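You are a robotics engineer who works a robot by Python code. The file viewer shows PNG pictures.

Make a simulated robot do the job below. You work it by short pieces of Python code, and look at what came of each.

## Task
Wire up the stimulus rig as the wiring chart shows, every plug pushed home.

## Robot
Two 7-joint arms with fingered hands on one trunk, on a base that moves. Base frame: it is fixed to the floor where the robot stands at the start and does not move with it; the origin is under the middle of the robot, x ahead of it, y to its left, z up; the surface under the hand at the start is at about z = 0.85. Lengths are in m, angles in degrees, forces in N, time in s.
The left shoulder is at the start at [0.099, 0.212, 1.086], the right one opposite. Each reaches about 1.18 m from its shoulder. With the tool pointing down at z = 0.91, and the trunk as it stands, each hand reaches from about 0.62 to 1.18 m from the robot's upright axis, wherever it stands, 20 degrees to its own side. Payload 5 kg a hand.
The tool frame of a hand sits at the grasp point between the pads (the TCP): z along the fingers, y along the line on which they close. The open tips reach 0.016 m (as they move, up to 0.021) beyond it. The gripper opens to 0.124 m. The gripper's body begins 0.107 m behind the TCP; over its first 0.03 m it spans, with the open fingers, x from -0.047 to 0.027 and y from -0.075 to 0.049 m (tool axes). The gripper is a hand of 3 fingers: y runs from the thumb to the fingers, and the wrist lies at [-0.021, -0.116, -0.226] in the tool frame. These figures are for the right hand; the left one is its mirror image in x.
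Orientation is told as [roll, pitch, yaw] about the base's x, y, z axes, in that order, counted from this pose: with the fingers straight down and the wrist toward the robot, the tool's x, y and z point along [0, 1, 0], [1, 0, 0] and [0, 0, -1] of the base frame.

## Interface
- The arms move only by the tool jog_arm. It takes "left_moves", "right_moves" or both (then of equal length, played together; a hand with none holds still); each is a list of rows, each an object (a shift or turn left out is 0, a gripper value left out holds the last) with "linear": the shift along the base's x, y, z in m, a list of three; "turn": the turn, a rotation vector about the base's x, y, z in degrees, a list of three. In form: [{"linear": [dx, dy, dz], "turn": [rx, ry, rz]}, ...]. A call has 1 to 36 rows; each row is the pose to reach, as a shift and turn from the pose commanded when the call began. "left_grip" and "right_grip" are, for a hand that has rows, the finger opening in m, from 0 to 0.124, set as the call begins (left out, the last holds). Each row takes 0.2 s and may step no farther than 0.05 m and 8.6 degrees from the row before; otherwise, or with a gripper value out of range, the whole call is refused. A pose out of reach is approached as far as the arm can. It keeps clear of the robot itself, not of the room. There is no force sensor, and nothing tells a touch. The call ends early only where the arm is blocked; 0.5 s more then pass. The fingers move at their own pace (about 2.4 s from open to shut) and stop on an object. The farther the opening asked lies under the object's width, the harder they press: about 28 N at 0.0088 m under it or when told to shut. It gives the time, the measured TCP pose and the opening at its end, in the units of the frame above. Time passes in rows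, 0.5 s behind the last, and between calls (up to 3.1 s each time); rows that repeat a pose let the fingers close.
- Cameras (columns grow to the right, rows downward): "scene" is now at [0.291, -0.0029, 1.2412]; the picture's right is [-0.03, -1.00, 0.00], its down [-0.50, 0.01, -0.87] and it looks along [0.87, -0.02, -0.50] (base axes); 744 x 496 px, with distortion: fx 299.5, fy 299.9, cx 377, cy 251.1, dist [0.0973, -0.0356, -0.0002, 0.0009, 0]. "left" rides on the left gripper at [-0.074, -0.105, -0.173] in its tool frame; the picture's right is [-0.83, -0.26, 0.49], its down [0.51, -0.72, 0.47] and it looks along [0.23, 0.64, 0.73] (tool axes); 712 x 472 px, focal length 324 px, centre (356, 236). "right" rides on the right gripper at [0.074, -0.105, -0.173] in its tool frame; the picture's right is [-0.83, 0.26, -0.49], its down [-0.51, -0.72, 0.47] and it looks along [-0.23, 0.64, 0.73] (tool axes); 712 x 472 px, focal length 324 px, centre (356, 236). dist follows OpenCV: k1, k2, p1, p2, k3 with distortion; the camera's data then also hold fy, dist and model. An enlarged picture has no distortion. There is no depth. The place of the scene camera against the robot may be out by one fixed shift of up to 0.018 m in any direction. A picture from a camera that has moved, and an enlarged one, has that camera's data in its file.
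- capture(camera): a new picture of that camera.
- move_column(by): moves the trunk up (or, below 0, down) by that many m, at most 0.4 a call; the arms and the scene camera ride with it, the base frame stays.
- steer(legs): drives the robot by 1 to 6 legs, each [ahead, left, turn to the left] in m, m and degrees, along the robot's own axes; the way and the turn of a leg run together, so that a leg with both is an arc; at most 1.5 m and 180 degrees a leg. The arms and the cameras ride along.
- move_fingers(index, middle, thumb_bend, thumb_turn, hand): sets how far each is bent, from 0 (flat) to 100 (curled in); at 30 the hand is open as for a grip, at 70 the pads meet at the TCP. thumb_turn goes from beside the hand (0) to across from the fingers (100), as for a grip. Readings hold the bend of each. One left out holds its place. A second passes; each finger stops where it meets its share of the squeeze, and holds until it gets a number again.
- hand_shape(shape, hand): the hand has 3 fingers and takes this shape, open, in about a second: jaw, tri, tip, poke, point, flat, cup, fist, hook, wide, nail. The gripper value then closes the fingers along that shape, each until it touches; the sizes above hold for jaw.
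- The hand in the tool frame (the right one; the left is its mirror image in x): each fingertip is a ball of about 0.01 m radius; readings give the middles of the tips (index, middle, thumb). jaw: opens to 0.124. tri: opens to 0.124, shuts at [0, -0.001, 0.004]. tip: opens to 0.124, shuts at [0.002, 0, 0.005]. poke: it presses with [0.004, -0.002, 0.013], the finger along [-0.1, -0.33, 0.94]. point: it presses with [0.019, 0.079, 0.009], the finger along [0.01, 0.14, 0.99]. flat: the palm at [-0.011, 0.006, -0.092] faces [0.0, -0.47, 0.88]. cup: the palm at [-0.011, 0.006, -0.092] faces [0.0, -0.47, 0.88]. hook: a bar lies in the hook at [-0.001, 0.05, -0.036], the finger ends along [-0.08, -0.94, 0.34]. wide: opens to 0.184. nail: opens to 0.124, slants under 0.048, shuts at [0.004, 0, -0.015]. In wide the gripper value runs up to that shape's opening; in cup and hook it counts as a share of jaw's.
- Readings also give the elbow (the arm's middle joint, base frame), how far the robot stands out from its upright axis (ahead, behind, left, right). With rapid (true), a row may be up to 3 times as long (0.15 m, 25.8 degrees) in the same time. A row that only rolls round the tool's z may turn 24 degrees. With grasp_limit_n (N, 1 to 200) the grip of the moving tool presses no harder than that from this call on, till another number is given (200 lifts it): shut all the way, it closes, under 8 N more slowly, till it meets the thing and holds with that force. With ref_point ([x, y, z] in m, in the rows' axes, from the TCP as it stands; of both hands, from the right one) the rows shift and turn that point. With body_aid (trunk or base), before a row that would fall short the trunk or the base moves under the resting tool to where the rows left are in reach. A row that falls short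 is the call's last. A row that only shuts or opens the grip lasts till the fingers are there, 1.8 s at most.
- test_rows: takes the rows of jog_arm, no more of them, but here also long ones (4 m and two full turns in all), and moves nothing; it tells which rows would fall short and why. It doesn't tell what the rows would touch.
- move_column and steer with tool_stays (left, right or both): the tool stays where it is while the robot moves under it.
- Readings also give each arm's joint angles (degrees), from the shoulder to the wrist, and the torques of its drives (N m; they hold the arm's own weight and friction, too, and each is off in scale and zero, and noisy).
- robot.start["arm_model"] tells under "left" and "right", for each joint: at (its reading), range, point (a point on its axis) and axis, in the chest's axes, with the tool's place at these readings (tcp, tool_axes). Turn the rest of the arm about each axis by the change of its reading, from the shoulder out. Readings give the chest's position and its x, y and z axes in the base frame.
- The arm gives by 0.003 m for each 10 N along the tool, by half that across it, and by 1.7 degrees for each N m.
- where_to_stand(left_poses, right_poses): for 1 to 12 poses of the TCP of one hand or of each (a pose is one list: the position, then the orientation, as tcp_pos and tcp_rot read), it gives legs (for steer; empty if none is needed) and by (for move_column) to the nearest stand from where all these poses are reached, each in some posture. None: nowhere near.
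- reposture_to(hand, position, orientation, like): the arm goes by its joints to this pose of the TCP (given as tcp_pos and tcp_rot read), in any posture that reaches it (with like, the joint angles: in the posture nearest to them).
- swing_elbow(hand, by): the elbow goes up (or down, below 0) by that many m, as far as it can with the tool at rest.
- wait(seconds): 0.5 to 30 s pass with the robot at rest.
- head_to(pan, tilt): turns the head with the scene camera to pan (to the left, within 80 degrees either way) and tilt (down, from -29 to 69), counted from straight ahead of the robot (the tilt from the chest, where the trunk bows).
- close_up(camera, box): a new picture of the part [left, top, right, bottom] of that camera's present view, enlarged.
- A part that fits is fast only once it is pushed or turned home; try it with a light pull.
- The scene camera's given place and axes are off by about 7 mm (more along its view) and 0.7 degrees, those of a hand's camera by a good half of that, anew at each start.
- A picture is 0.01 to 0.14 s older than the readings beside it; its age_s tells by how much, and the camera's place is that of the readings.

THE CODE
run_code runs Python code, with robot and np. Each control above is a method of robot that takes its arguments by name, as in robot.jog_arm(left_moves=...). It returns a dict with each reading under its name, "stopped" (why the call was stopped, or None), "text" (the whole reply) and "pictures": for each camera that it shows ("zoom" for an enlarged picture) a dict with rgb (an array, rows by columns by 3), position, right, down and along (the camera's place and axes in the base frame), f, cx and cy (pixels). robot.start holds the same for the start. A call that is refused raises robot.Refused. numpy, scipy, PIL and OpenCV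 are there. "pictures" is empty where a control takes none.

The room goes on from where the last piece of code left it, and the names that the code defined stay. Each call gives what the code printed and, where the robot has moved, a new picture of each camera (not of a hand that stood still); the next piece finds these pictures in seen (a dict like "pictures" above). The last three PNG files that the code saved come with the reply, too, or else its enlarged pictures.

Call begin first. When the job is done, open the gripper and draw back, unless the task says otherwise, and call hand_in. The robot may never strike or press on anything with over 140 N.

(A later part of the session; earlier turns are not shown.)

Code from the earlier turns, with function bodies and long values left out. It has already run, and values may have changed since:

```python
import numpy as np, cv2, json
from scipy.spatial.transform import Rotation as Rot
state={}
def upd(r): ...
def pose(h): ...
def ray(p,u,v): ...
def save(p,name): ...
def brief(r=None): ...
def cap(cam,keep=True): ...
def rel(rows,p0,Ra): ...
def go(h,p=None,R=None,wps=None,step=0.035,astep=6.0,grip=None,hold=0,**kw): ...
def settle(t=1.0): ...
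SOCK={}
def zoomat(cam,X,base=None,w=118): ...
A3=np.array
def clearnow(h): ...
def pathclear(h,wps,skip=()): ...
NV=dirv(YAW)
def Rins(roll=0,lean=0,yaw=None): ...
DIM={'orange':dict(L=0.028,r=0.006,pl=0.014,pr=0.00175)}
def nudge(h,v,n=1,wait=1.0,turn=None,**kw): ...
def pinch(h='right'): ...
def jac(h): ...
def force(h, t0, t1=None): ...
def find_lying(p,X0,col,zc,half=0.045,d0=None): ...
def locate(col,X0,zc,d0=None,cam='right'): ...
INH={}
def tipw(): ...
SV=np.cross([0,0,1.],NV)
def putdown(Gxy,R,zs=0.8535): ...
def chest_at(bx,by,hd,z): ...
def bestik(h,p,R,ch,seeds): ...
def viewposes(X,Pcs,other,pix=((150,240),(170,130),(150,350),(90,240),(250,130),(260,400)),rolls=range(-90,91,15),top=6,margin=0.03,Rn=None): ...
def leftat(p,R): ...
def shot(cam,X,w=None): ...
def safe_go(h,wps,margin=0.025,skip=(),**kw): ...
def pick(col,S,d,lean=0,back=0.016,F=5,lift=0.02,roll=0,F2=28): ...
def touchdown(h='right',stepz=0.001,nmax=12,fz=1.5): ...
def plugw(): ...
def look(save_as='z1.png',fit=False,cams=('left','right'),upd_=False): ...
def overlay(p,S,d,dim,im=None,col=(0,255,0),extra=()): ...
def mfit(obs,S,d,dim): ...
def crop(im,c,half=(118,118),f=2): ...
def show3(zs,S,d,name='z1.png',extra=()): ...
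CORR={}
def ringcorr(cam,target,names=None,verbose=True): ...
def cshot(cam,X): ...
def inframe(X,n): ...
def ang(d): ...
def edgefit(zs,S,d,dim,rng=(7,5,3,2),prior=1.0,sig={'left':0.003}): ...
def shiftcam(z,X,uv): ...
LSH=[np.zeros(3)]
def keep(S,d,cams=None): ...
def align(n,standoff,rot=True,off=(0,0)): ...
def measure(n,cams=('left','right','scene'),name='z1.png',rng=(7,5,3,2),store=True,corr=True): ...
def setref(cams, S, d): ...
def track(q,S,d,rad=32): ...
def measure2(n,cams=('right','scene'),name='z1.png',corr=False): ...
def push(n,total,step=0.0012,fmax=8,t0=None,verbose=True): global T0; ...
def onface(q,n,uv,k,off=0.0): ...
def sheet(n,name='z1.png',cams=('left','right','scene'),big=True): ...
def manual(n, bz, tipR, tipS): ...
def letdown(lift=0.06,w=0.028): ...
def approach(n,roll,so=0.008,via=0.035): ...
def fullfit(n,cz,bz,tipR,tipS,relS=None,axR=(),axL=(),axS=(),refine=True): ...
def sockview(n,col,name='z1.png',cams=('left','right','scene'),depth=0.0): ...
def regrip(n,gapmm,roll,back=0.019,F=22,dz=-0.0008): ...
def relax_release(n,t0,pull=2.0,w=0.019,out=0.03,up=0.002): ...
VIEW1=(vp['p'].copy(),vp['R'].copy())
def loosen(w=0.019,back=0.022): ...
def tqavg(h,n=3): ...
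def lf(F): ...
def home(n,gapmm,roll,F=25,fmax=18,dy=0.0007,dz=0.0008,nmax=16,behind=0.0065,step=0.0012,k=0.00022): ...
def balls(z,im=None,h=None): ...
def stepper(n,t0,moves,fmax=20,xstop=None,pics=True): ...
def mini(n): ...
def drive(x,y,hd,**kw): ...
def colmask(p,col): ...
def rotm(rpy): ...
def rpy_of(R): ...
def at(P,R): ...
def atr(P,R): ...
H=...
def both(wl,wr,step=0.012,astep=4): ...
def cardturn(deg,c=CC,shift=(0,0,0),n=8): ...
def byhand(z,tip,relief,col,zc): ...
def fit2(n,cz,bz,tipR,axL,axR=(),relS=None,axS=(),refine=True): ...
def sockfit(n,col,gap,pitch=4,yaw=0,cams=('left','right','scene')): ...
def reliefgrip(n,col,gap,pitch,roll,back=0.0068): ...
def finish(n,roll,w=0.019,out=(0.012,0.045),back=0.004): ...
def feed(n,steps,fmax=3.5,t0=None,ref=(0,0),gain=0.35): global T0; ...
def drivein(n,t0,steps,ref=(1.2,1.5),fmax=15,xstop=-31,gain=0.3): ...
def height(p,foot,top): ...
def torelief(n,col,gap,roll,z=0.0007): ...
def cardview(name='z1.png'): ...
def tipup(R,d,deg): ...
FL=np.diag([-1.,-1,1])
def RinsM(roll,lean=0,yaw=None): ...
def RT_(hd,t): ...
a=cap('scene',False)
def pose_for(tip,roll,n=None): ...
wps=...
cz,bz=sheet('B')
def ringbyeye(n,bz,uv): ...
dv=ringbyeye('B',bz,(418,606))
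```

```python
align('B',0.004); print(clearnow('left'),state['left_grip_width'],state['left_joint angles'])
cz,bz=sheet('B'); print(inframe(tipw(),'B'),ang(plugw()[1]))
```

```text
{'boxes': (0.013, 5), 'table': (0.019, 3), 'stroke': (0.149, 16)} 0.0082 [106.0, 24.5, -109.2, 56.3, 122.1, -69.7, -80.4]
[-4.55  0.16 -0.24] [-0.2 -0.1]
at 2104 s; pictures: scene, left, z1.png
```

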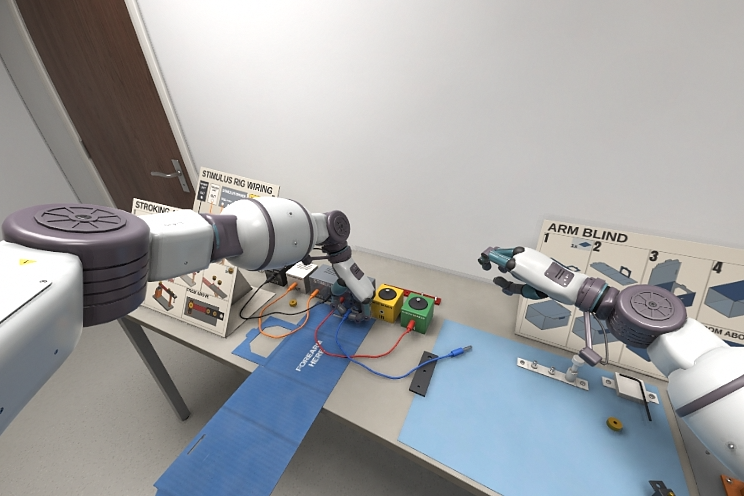

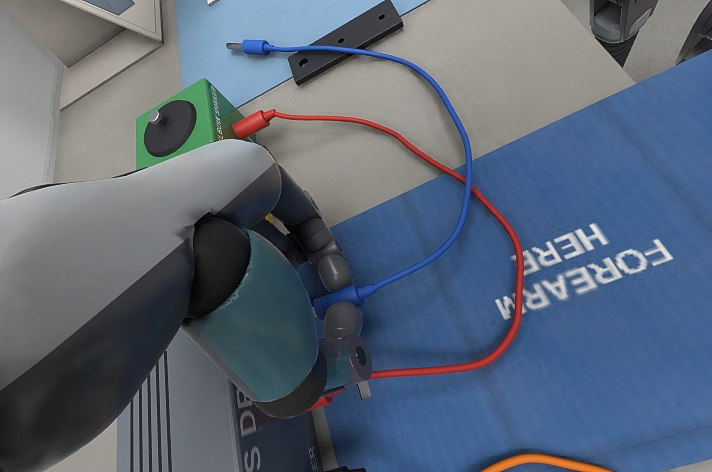

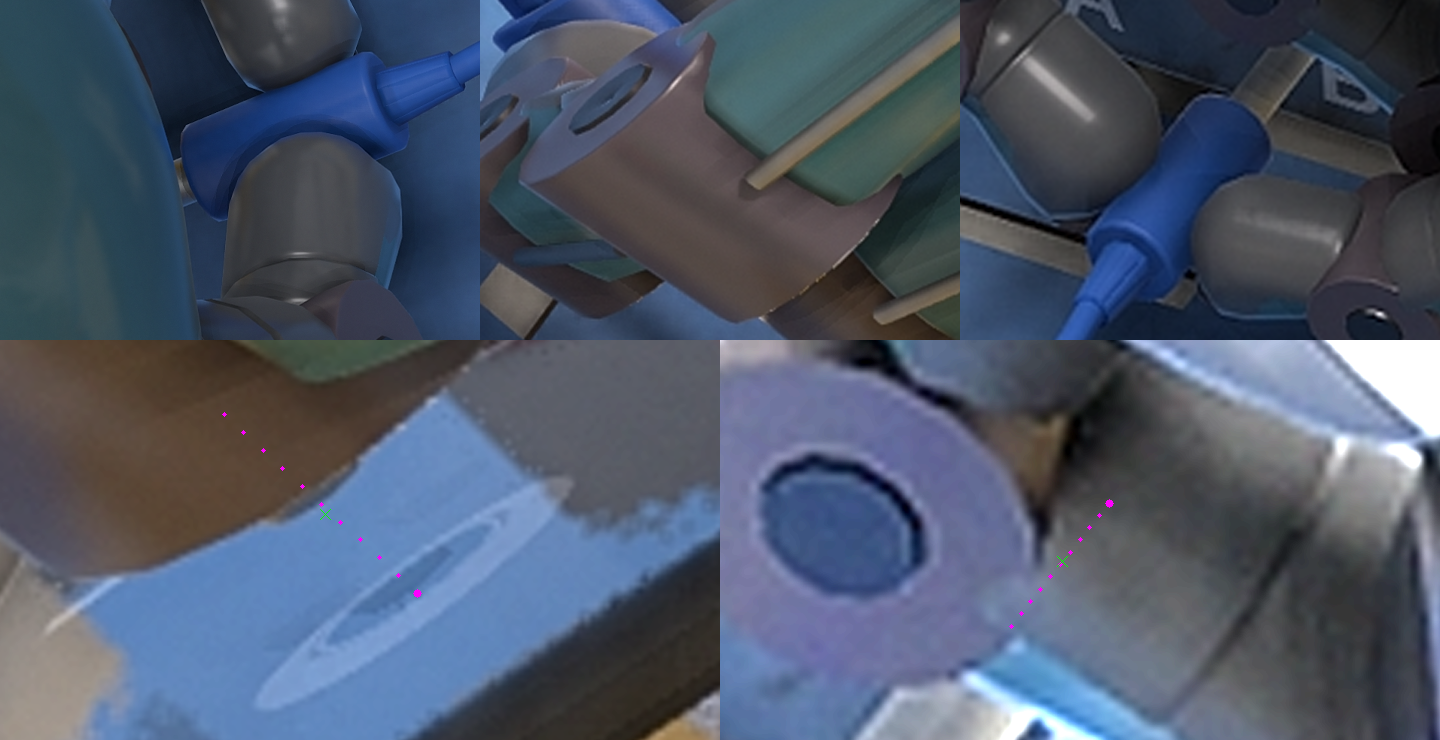

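```python
fit2('B',cz,bz,(317,497),[(194,178),(386,98),(457,70)],axR=[],relS=(1095,305),axS=[(1233,125),(1130,255),(1283,62)])
```

```text
res [-0.02  0.4  -0.44 -0.04 -0.11 -0.2  -0.94  0.25 -0.17  0.46]
manual [-4.99  0.38 -0.27] [1.  0.3]
refined [-4.8   0.45 -0.3 ] [1.  0.2]
at 2104 s; pictures: z0.png
```

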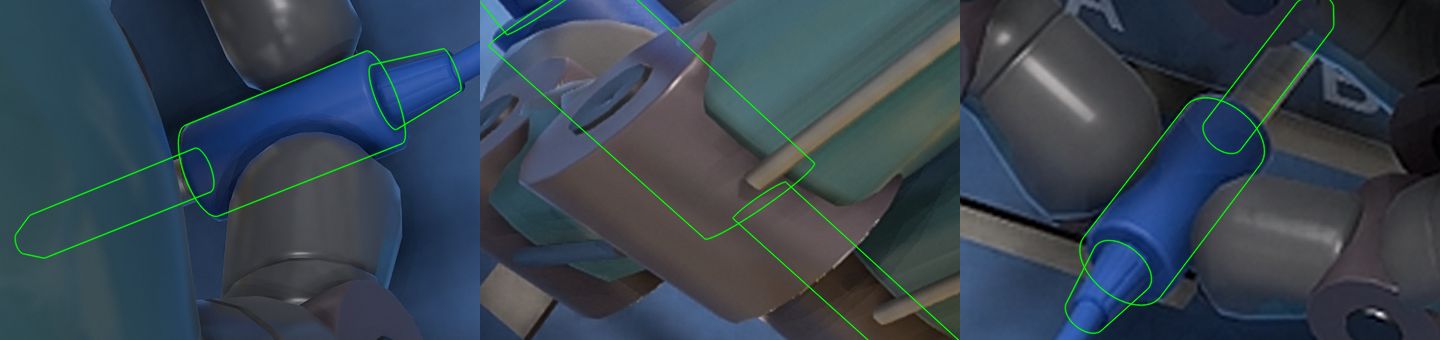

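```python
print(inframe(tipw(),'B'), clearnow('left'))
feed('B',[1.5,1.5,1.2,1.2,1.5,2],ref=(0.3,0),fmax=2.8)
print(clearnow('left'))
cz,bz=sheet('B')
```

```text
[-4.8   0.45 -0.3 ] {'boxes': (0.013, 5), 'table': (0.019, 3), 'stroke': (0.149, 16)}
0 tip [-3.64  0.86 -1.4 ] F [ 0.  -0.2 -0.1] 0.0082
1 tip [-1.13  0.89 -0.2 ] F [-0.2 -0.6 -1. ] 0.0082
2 tip [-0.41 -0.35 -0.5 ] F [ 0.1 -0.2  0.4] 0.0082
3 tip [1.53 0.43 0.4 ] F [ 0.4  0.2 -0.6] 0.0082
4 tip [ 2.54 -0.78  0.4 ] F [ 0.  -0.4  1.2] 0.0082
5 tip [ 4.78  0.03 -0.2 ] F [0.7 0.  1.8] 0.0082
{'boxes': (0.003, 5), 'table': (0.019, 3), 'stroke': (0.151, 16)}
at 2110 s; pictures: scene, left, z1.png
```

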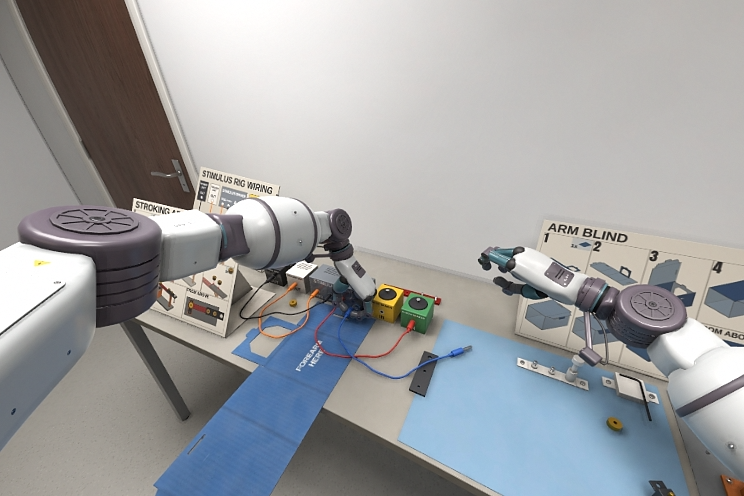

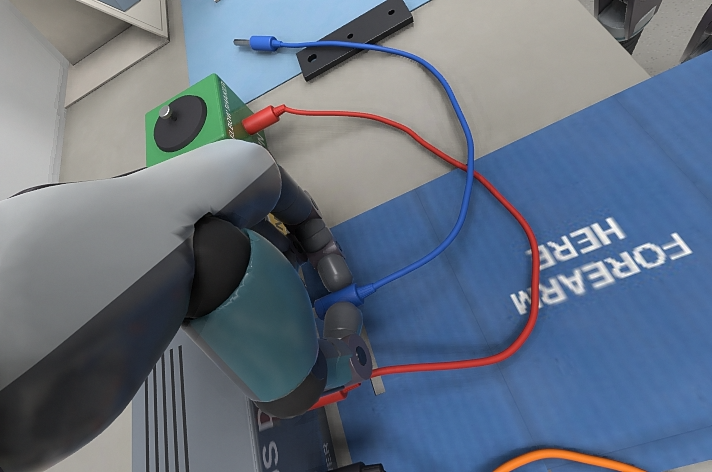

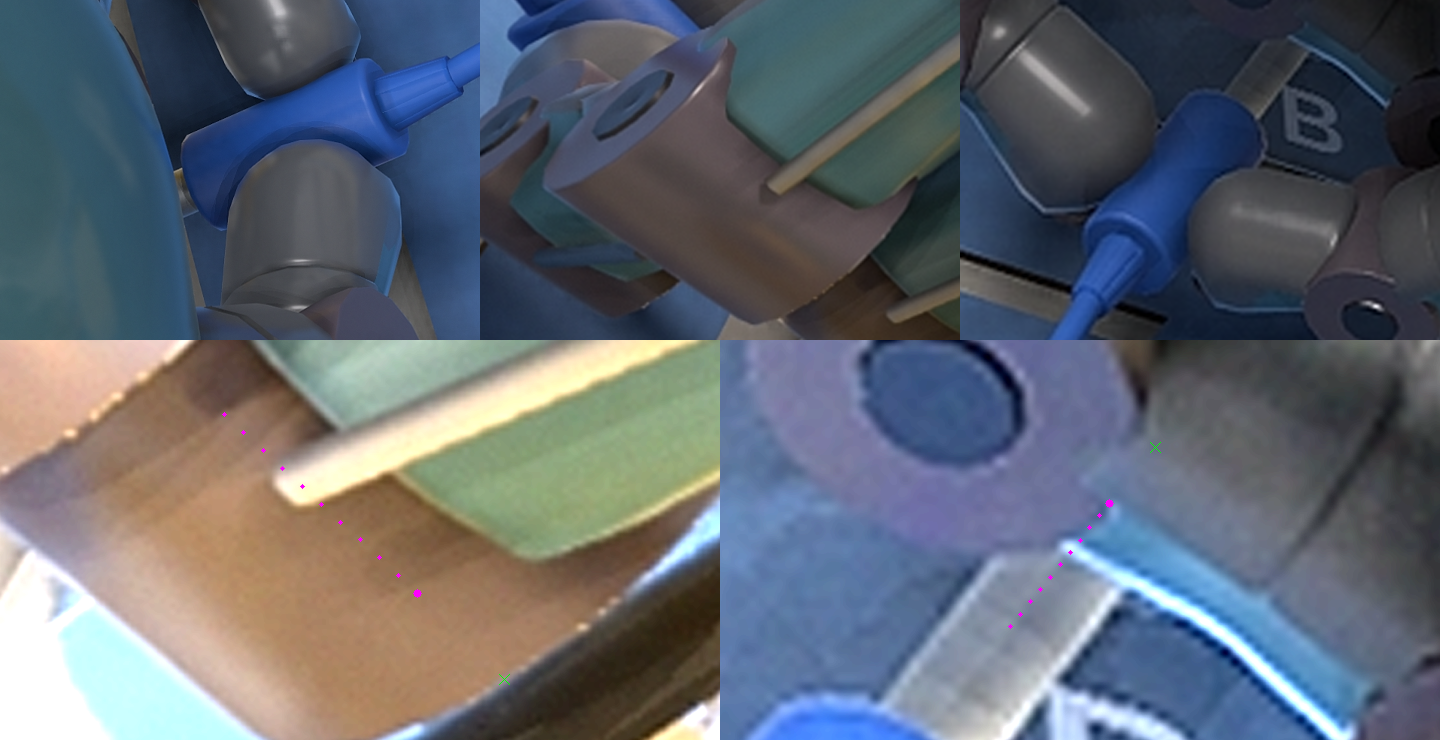

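```python
feed('B',[1.5,1.5,1.0],ref=(0.2,0.2),fmax=2.8,t0=T0)
print(clearnow('left'))
S,d=plugw()
CORR['left']=pose(H)[1]@LSH[0]
zs=[cshot(c,S-d*0.004) for c in ('left','scene')]
cz=show3(zs,S,d,name='_tmp.jpg')
save(np.vstack([np.hstack([z['rgb'] for z in cz]),np.hstack([overlay(z,S,d,DIM['blue'],extra=[SOCK['B']]) for z in cz])]),'z1.png')
```

```text
0 tip [ 5.41  0.79 -1.5 ] F [ 0.5 -0.2 -0.3] 0.0082
1 tip [ 8.1   0.83 -0.92] F [-0.7  0.3  0.2] 0.0081
2 tip [ 8.26  0.11 -0.91] F [-0.3  0.7  1.3] 0.0081
{'boxes': (-0.0, 5), 'table': (0.019, 3), 'stroke': (0.151, 17)}
at 2113 s; pictures: scene, left, z1.png
```

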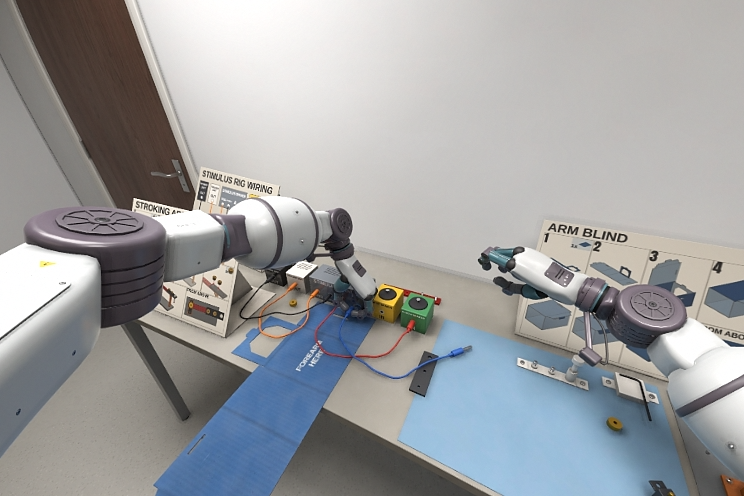

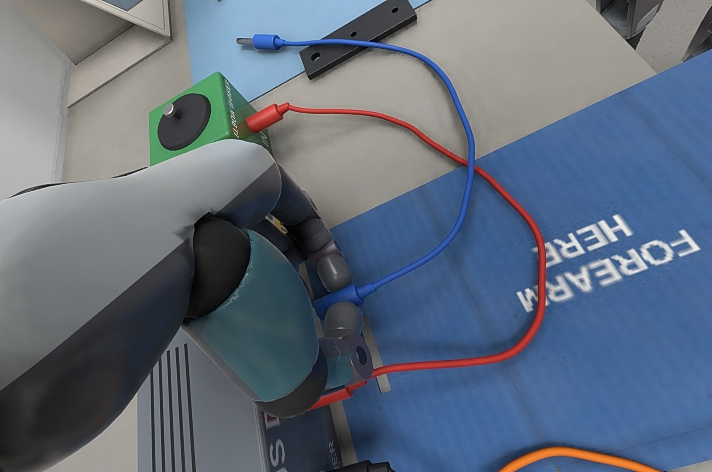

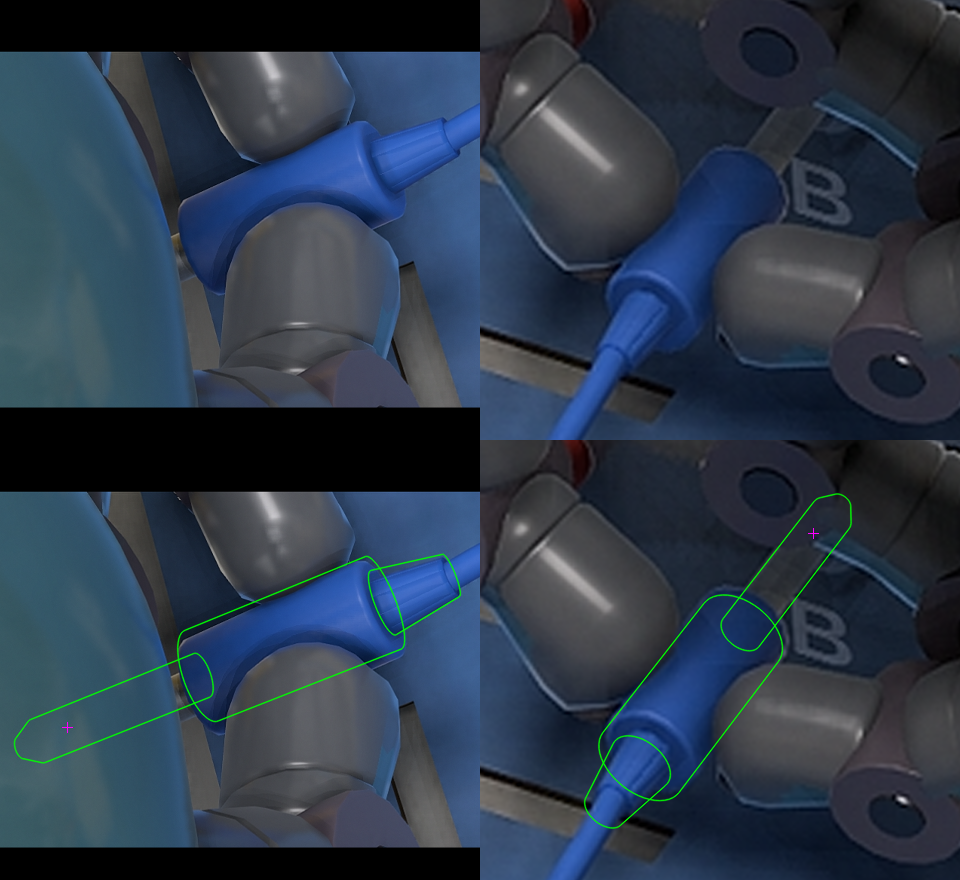

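```python
feed('B',[1.0,1.0],ref=(0.2,-0.3),fmax=2.2,t0=T0)
print(clearnow('left'))
S,d=plugw()
CORR['left']=pose(H)[1]@LSH[0]
zs=[cshot(c,S-d*0.004) for c in ('left','scene')]
cz=show3(zs,S,d,name='_tmp.jpg')
save(np.vstack([np.hstack([z['rgb'] for z in cz]),np.hstack([overlay(z,S,d,DIM['blue'],extra=[SOCK['B']]) for z in cz])]),'z1.png')
print(pose(H)[0], rpy_of(pose(H)[1]), state['left_elbow'], state['left_joints'] if 'left_joints' in state else state.keys())
```

```text
0 tip [8.5  0.64 0.78] F [-1.7 -0.2 -0. ] 0.0077
1 tip [ 8.94 -1.03 -0.24] F [-2.3 -0.6  0.2] 0.0077
{'boxes': (-0.001, 5), 'table': (0.019, 3), 'stroke': (0.152, 17)}
[ 0.7645 -0.4414  0.8718] [ -4.5  15.2 -90.2] [0.3865, -0.3239, 1.2567] dict_keys(['stopped', 'clock', 'left_tcp_pos', 'left_tcp_rot', 'left_grip_width', 'left_shape', 'left_bend', 'left_fingertips', 'left_joint angles', 'left_joint torques', 'left_elbow', 'right_tcp_pos', 'right_tcp_rot', 'right_grip_width', 'right_shape', 'right_bend', 'right_fingertips', 'right_joint angles', 'right_joint torques', 'right_elbow', 'trunk travel left (down, up)', 'robot x, y, heading', 'stands out', 'chest position', 'chest axes', 'head pan, tilt', 'arm_model', "left joints allow a turn about the tool's z of", "right joints allow a turn about the tool's z of", 'left hand out of reach, approached as far as the arm can', 'right hand out of reach, approached as far as the arm can'])
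at 2115 s; pictures: scene, z1.png
```

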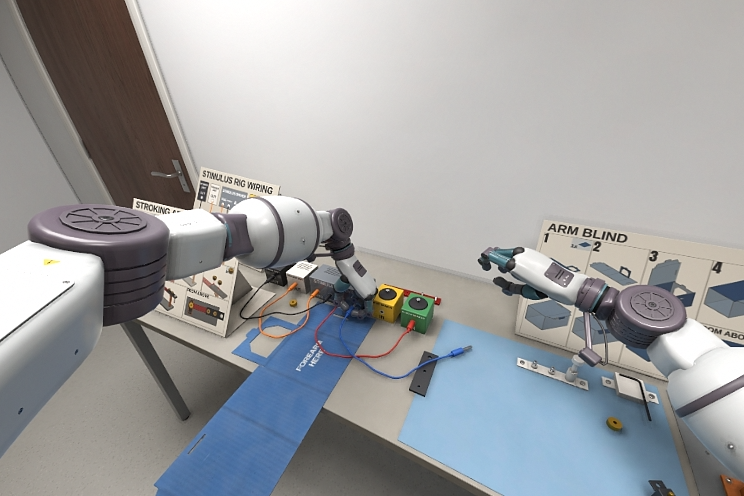

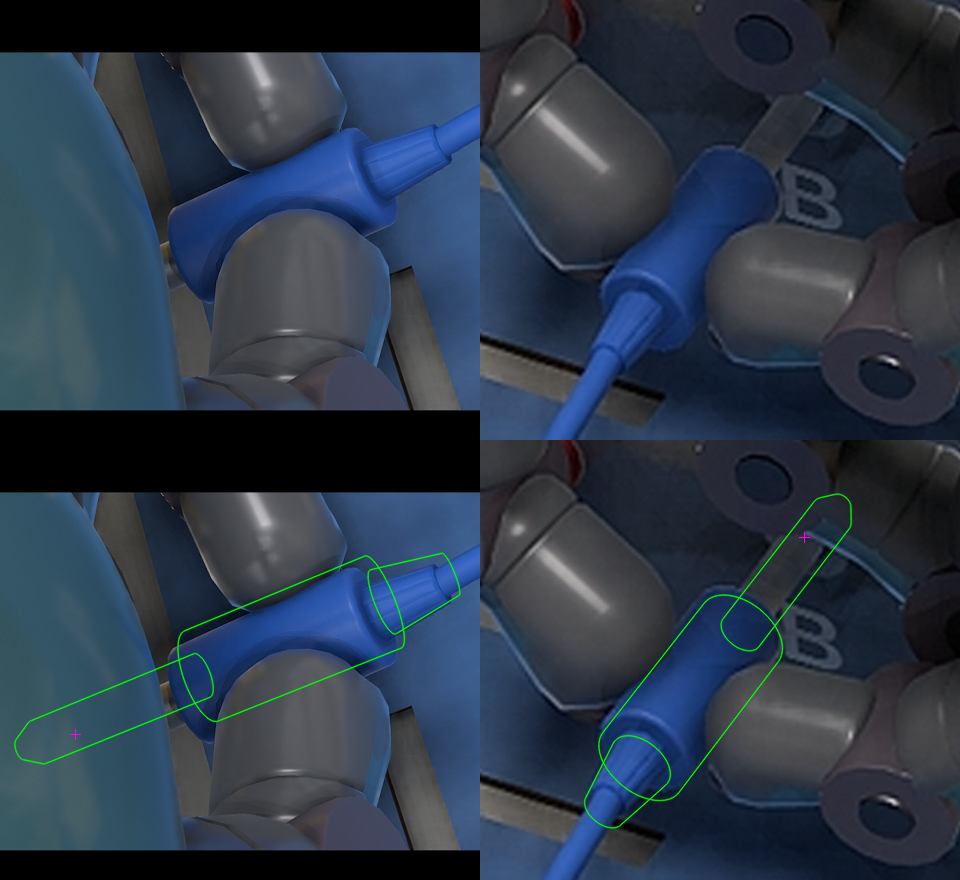

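```python
upd(robot.jog_arm(left_moves=[{}]*4,left_grip=0.017))
print(state['left_grip_width'], lf(force(H,T0)))
nudge(H,-NV*0.008,n=3,wait=1.0)
print(lf(force(H,T0)), clearnow('left'))
S,d=sockfit('B','blue',0.020,pitch=5,cams=('left','scene'))
```

```text
0.0137 [-2.9  0.3 -0.5]
[0.2 0.2 0.7] {'boxes': (0.004, 5), 'table': (0.018, 3), 'stroke': (0.151, 17)}
at 2119 s; pictures: scene, left, z1.png
```

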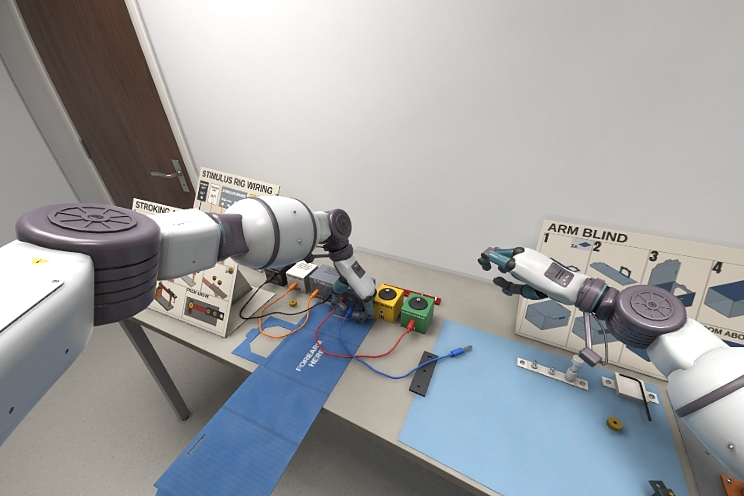

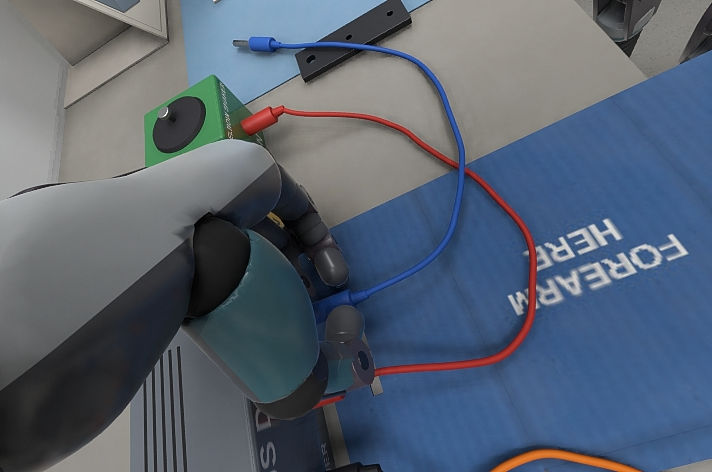

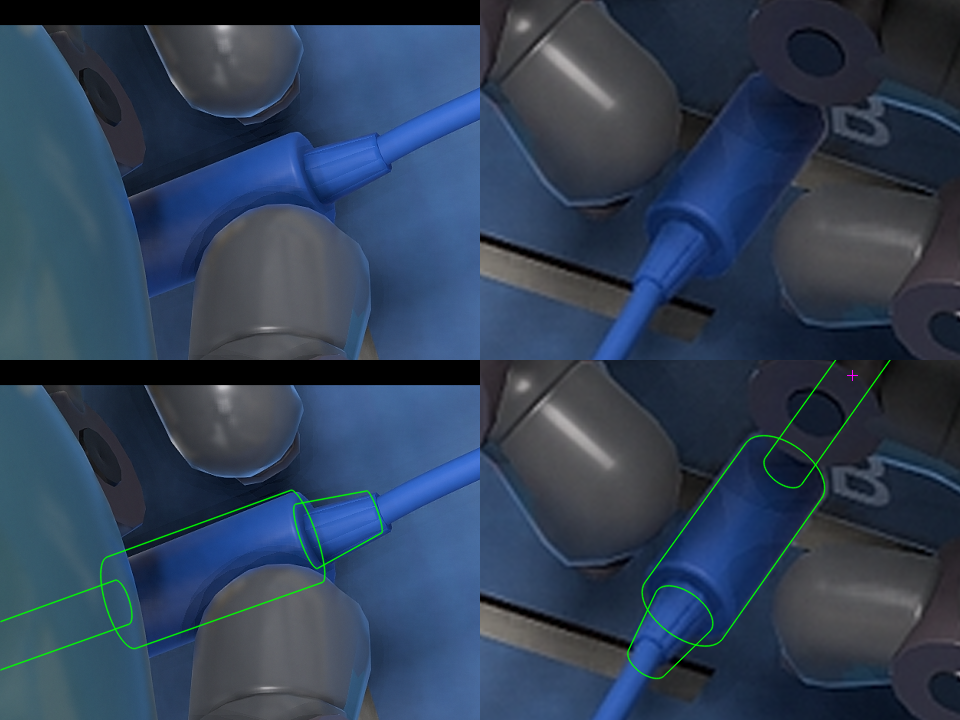

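```python
nudge(H,-NV*0.006,n=2,wait=0)
upd(robot.jog_arm(left_moves=[{}]*4,left_grip=0.021))
print(lf(force(H,T0)))
nudge(H,-NV*0.004+A3([0,0,0.010]),n=4,wait=0)
print(lf(force(H,T0)))
nudge(H,-NV*0.01+A3([0,0,0.05]),n=4,wait=1.0)
S,d=sockfit('B','blue',0.0205,pitch=5)
print(state["left joints allow a turn about the tool's z of"], state['left_joint angles'])
```

```text
[0.7 0.  0.4]
[-0.1  0.2  0.4]
[100.0, -230.0] [111.4, 27.8, -110.1, 63.2, 123.1, -71.1, -76.7]
at 2124 s; pictures: scene, left, z1.png
```

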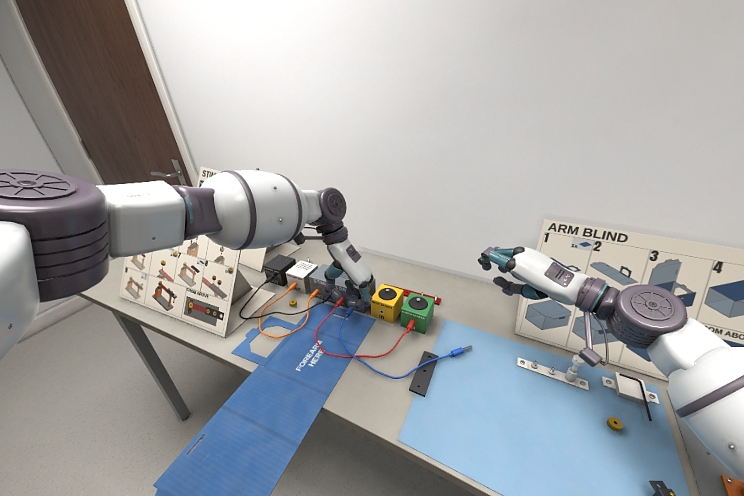

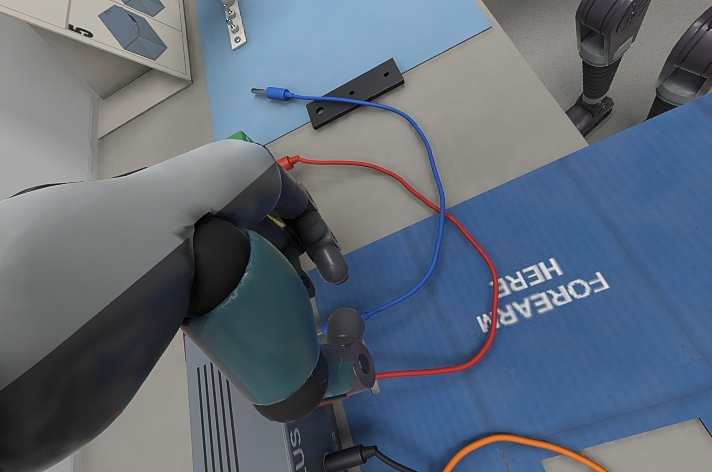

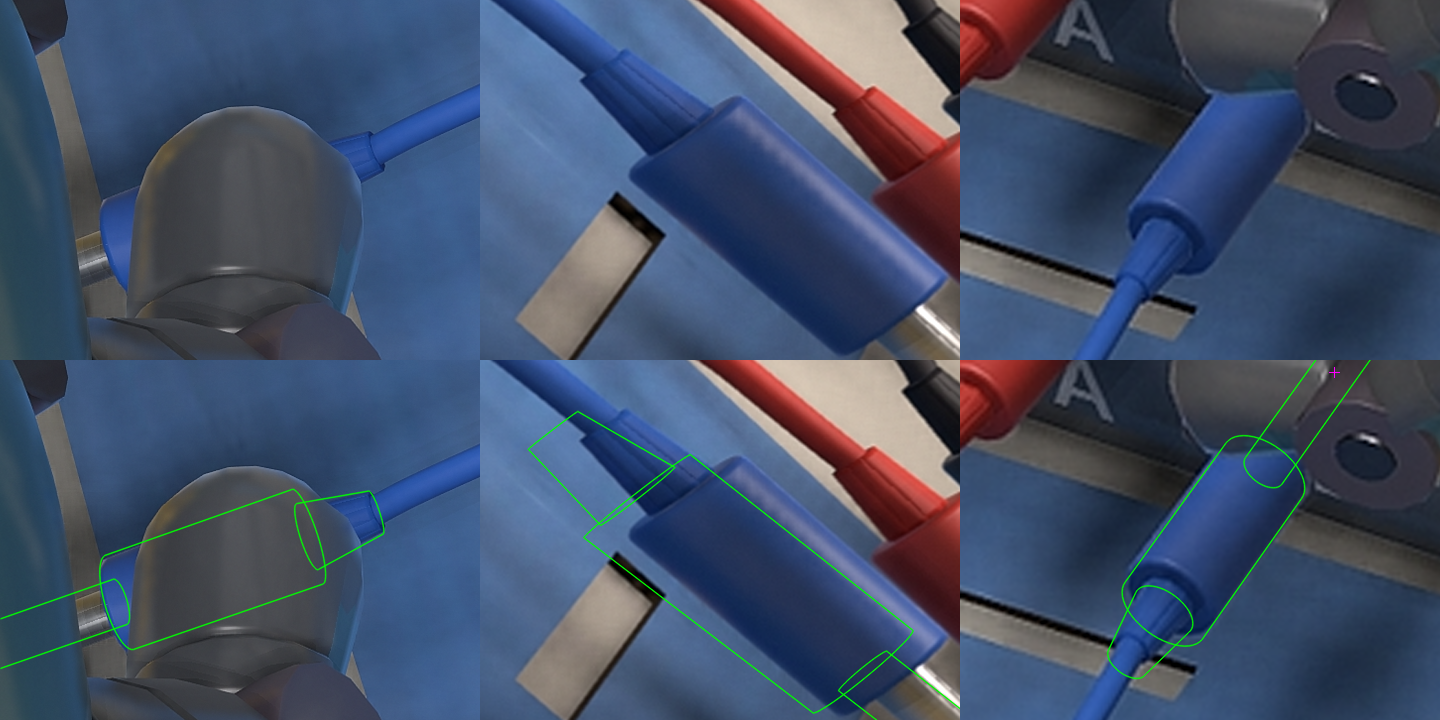

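```python
P=SOCK['B']-NV*0.075+A3([0,0,0.11])
wps=[at(P,rotm([0,5,-90])),at(P,rotm([0,0,-30])),at(P,rotm([0,0,30])),at(P,Rins(10,0)),at(SOCK['B']-NV*0.07+A3([0,0,0.06]),Rins(20,0))]
print(pathclear(H,wps))
p0,Ra=pose(H); r=robot.test_rows(left_moves=rel([(A3(p,float),R) for p,R in wps],p0,Ra)); print(r['text'][:600])
```

```text
(0.051, 'boxes', 5, [0.736, -0.438, 0.947])
every row is in reach
left fingertips at the last pose, as now bent (base frame): [[0.732, -0.417, 0.946], [0.712, -0.453, 0.978], [0.727, -0.456, 0.933]]
at 2124 s; pictures: scene
```

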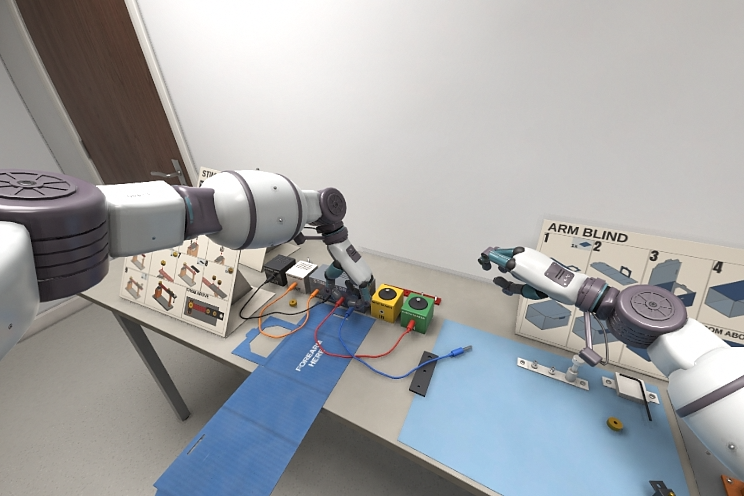

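```python
safe_go(H,wps,margin=0.02); settle(1.0)
print(state['left_elbow'], state['left_joint angles'], clearnow('left'))
S,d=sockfit('B','blue',0.0195,pitch=3)
```

```text
[0.4077, -0.354, 1.3185] [114.2, 17.7, -122.7, 84.6, 58.7, -102.2, 140.1] {'boxes': (0.057, 1), 'table': (0.068, 2), 'stroke': (0.22, 4)}
at 2134 s; pictures: scene, left, z1.png
```

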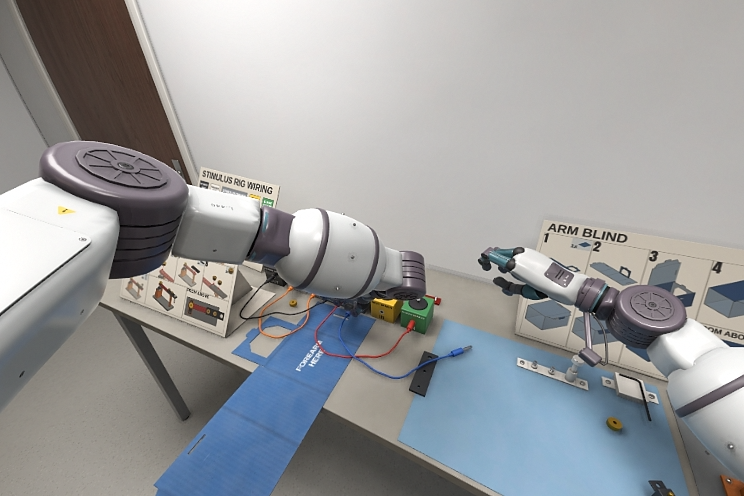

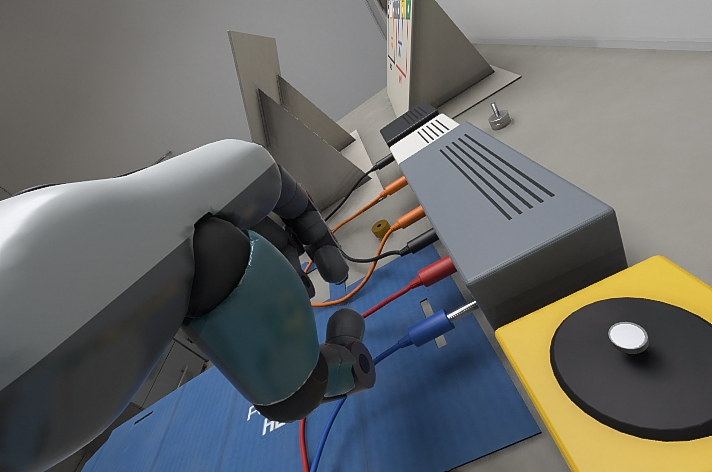

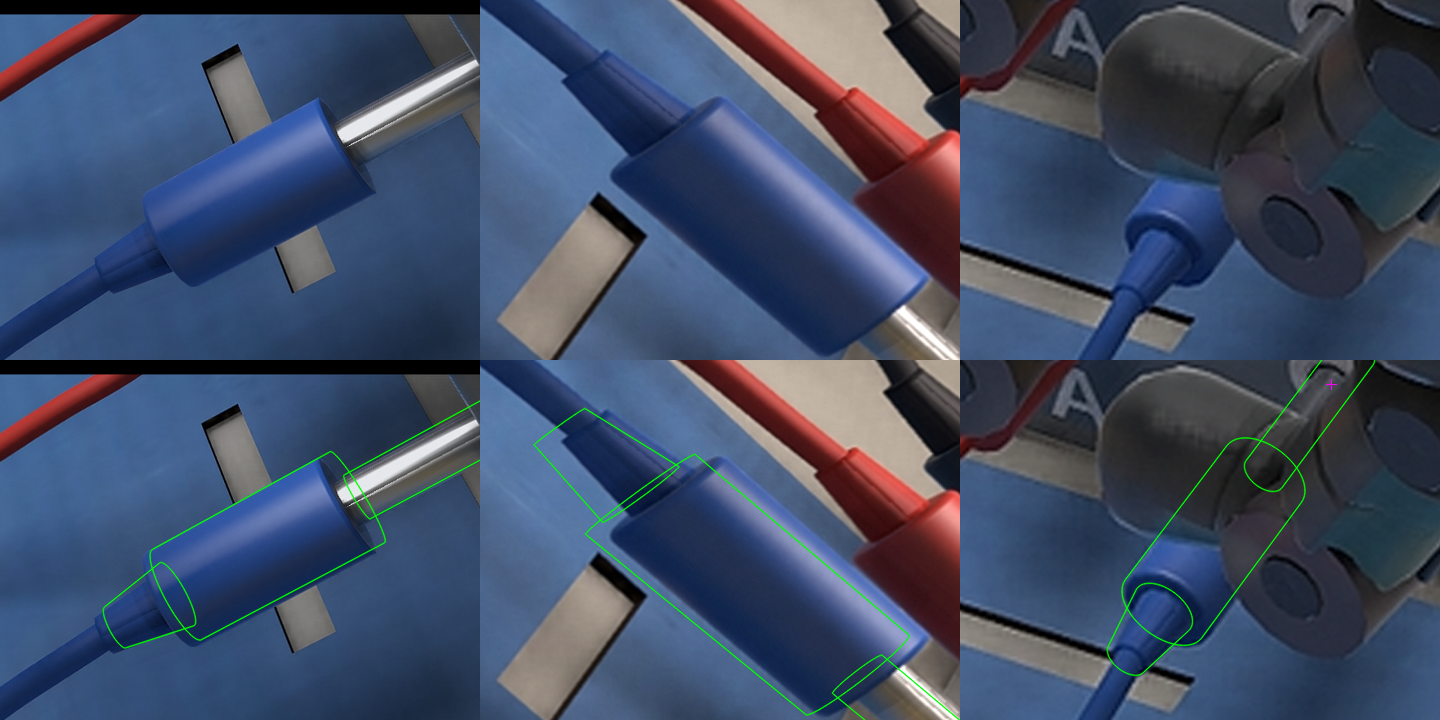

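```python
Rg=Rins(20,0); gap_=0.0208
G=SOCK['B']-NV*(gap_+0.028+0.0068)+SV*0.0013+A3([0,0,-0.0005])
wps=[at(G-Rg[:,2]*0.03,Rg)]
print(pathclear(H,wps+[at(G,Rg)]))
go(H,wps=wps,step=0.012); settle(0.5); t0=tqavg(H,2)
go(H,wps=[at(G,Rg)],step=0.004); settle(1.5)
print(inframe(pinch(H),'B'),'want',inframe(G,'B'),lf(force(H,t0,tqavg(H,2))))
dv=G-pinch(H)
if np.linalg.norm(dv)>0.0012: nudge(H,dv*0.5,wait=1.0); print(inframe(pinch(H),'B'))
S,d=sockfit('B','blue',gap_,pitch=3)
```

```text
(0.009, 'table', 2, [0.741, -0.431, 0.866])
[-54.82   0.74  -0.59] want [-55.6   1.3  -0.5] [-0.9 -0.4  0.8]
at 2141 s; pictures: scene, left, z1.png
```

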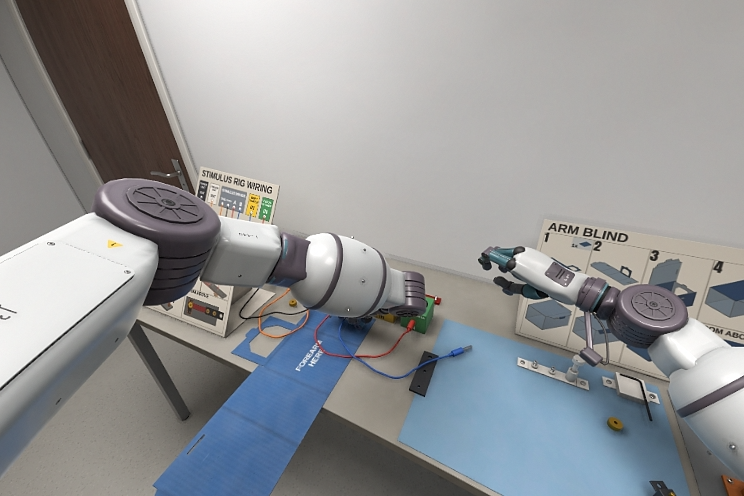

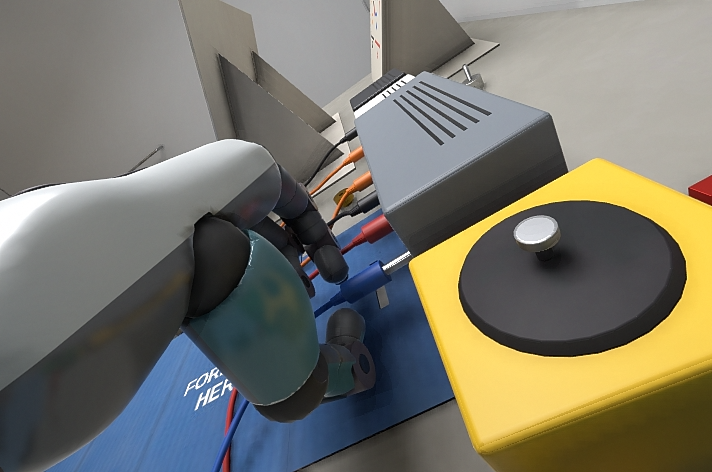

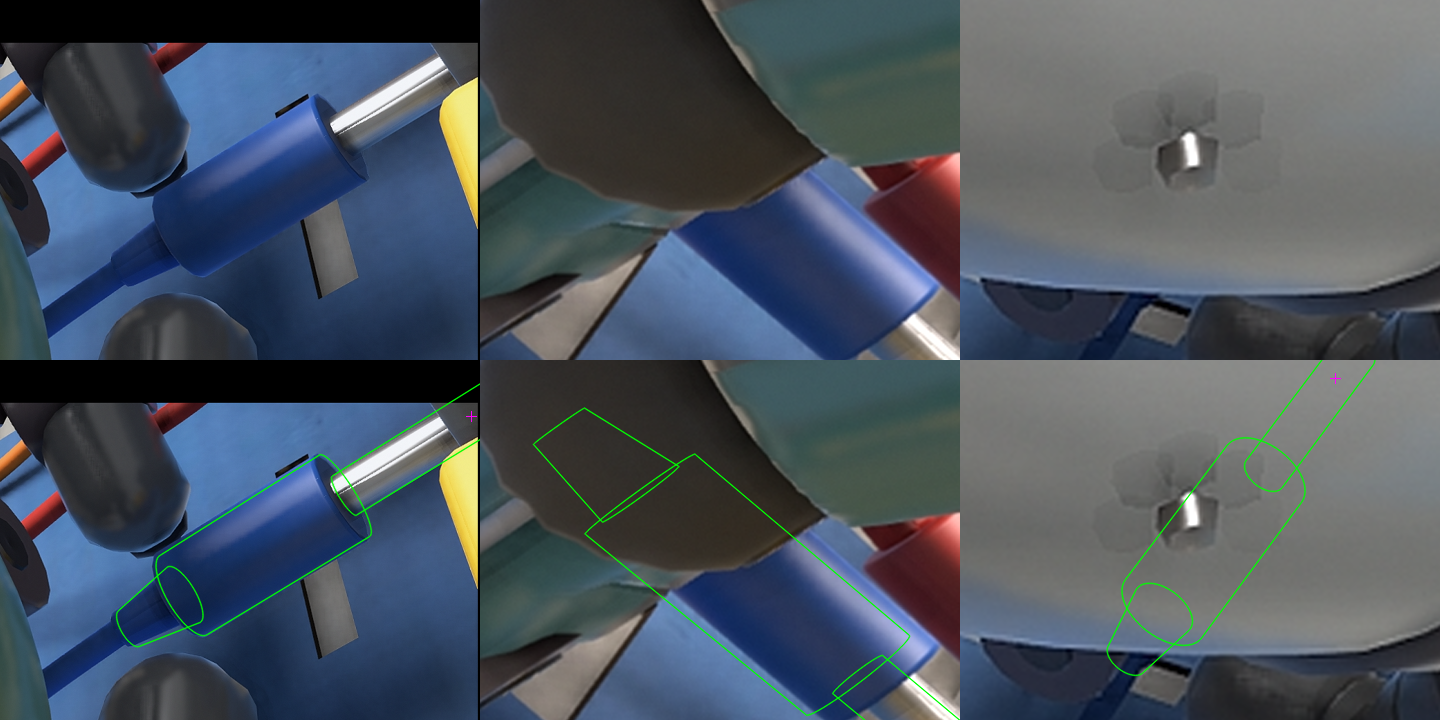

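```python
nudge(H,-NV*0.0012+SV*0.0003,wait=1.0); print(inframe(pinch(H),'B'))
t0=tqavg(H)
upd(robot.jog_arm(left_moves=[{}]*8,left_grip=0.0,grasp_limit_n=5)); settle(0.5)
print(state['left_grip_width'],inframe(pinch(H),'B'),lf(force(H,t0,tqavg(H,2))))
S,d=sockfit('B','blue',gap_,pitch=2,cams=('left','right'))
```

```text
[-55.59   3.58  -0.69]
0.0025 [-56.35   1.59   0.27] [-1.2 -0.3  1.1]
at 2148 s; pictures: scene, left, z1.png
```

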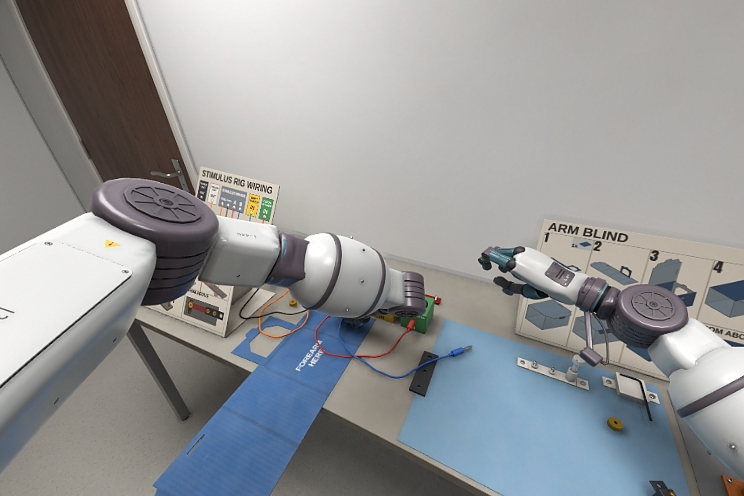

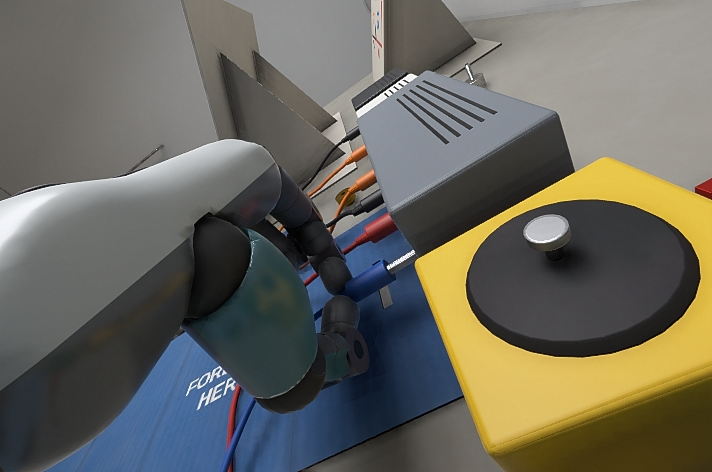

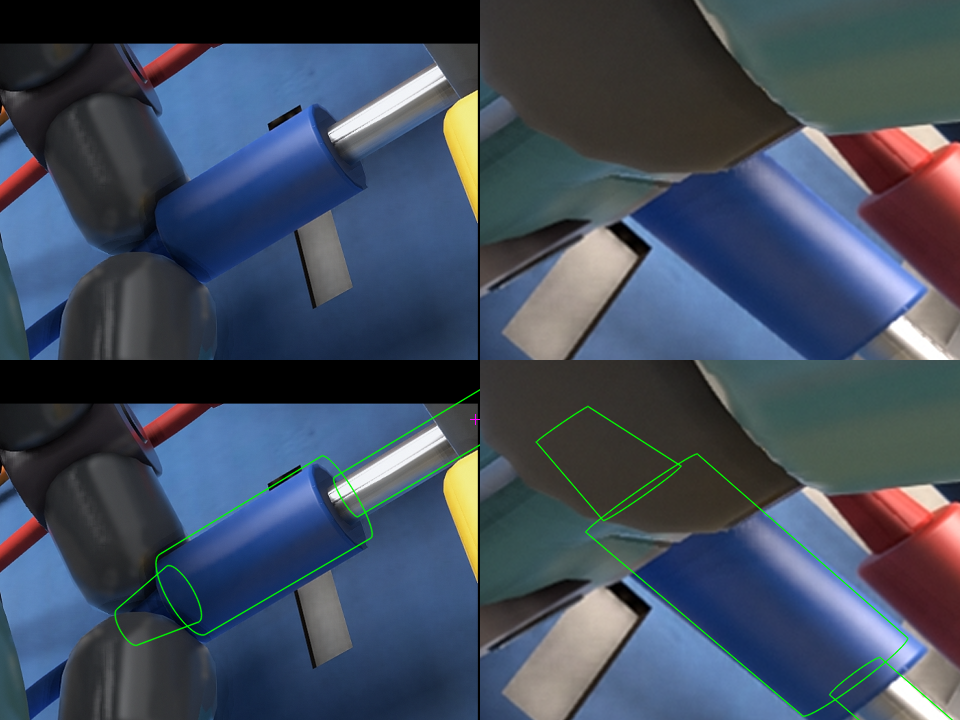

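```python
drivein('B',t0,[1.5,1.5,1.2],ref=(1.2,0.3),fmax=5,xstop=-51.5)
S,d=sockfit('B','blue',0.018,pitch=1.3,cams=('left','right'))
```

```text
0 1.5 [-0.1  0. ] [-56.03   1.41   0.47] [-2.9  0.5 -0.2] 0.0025
1 1.5 [-0.1 -0.1] [-55.44   2.16  -0.36] [-5.8  0.1 -0.3] 0.0021
at 2151 s; pictures: scene, z0.png, z1.png
```

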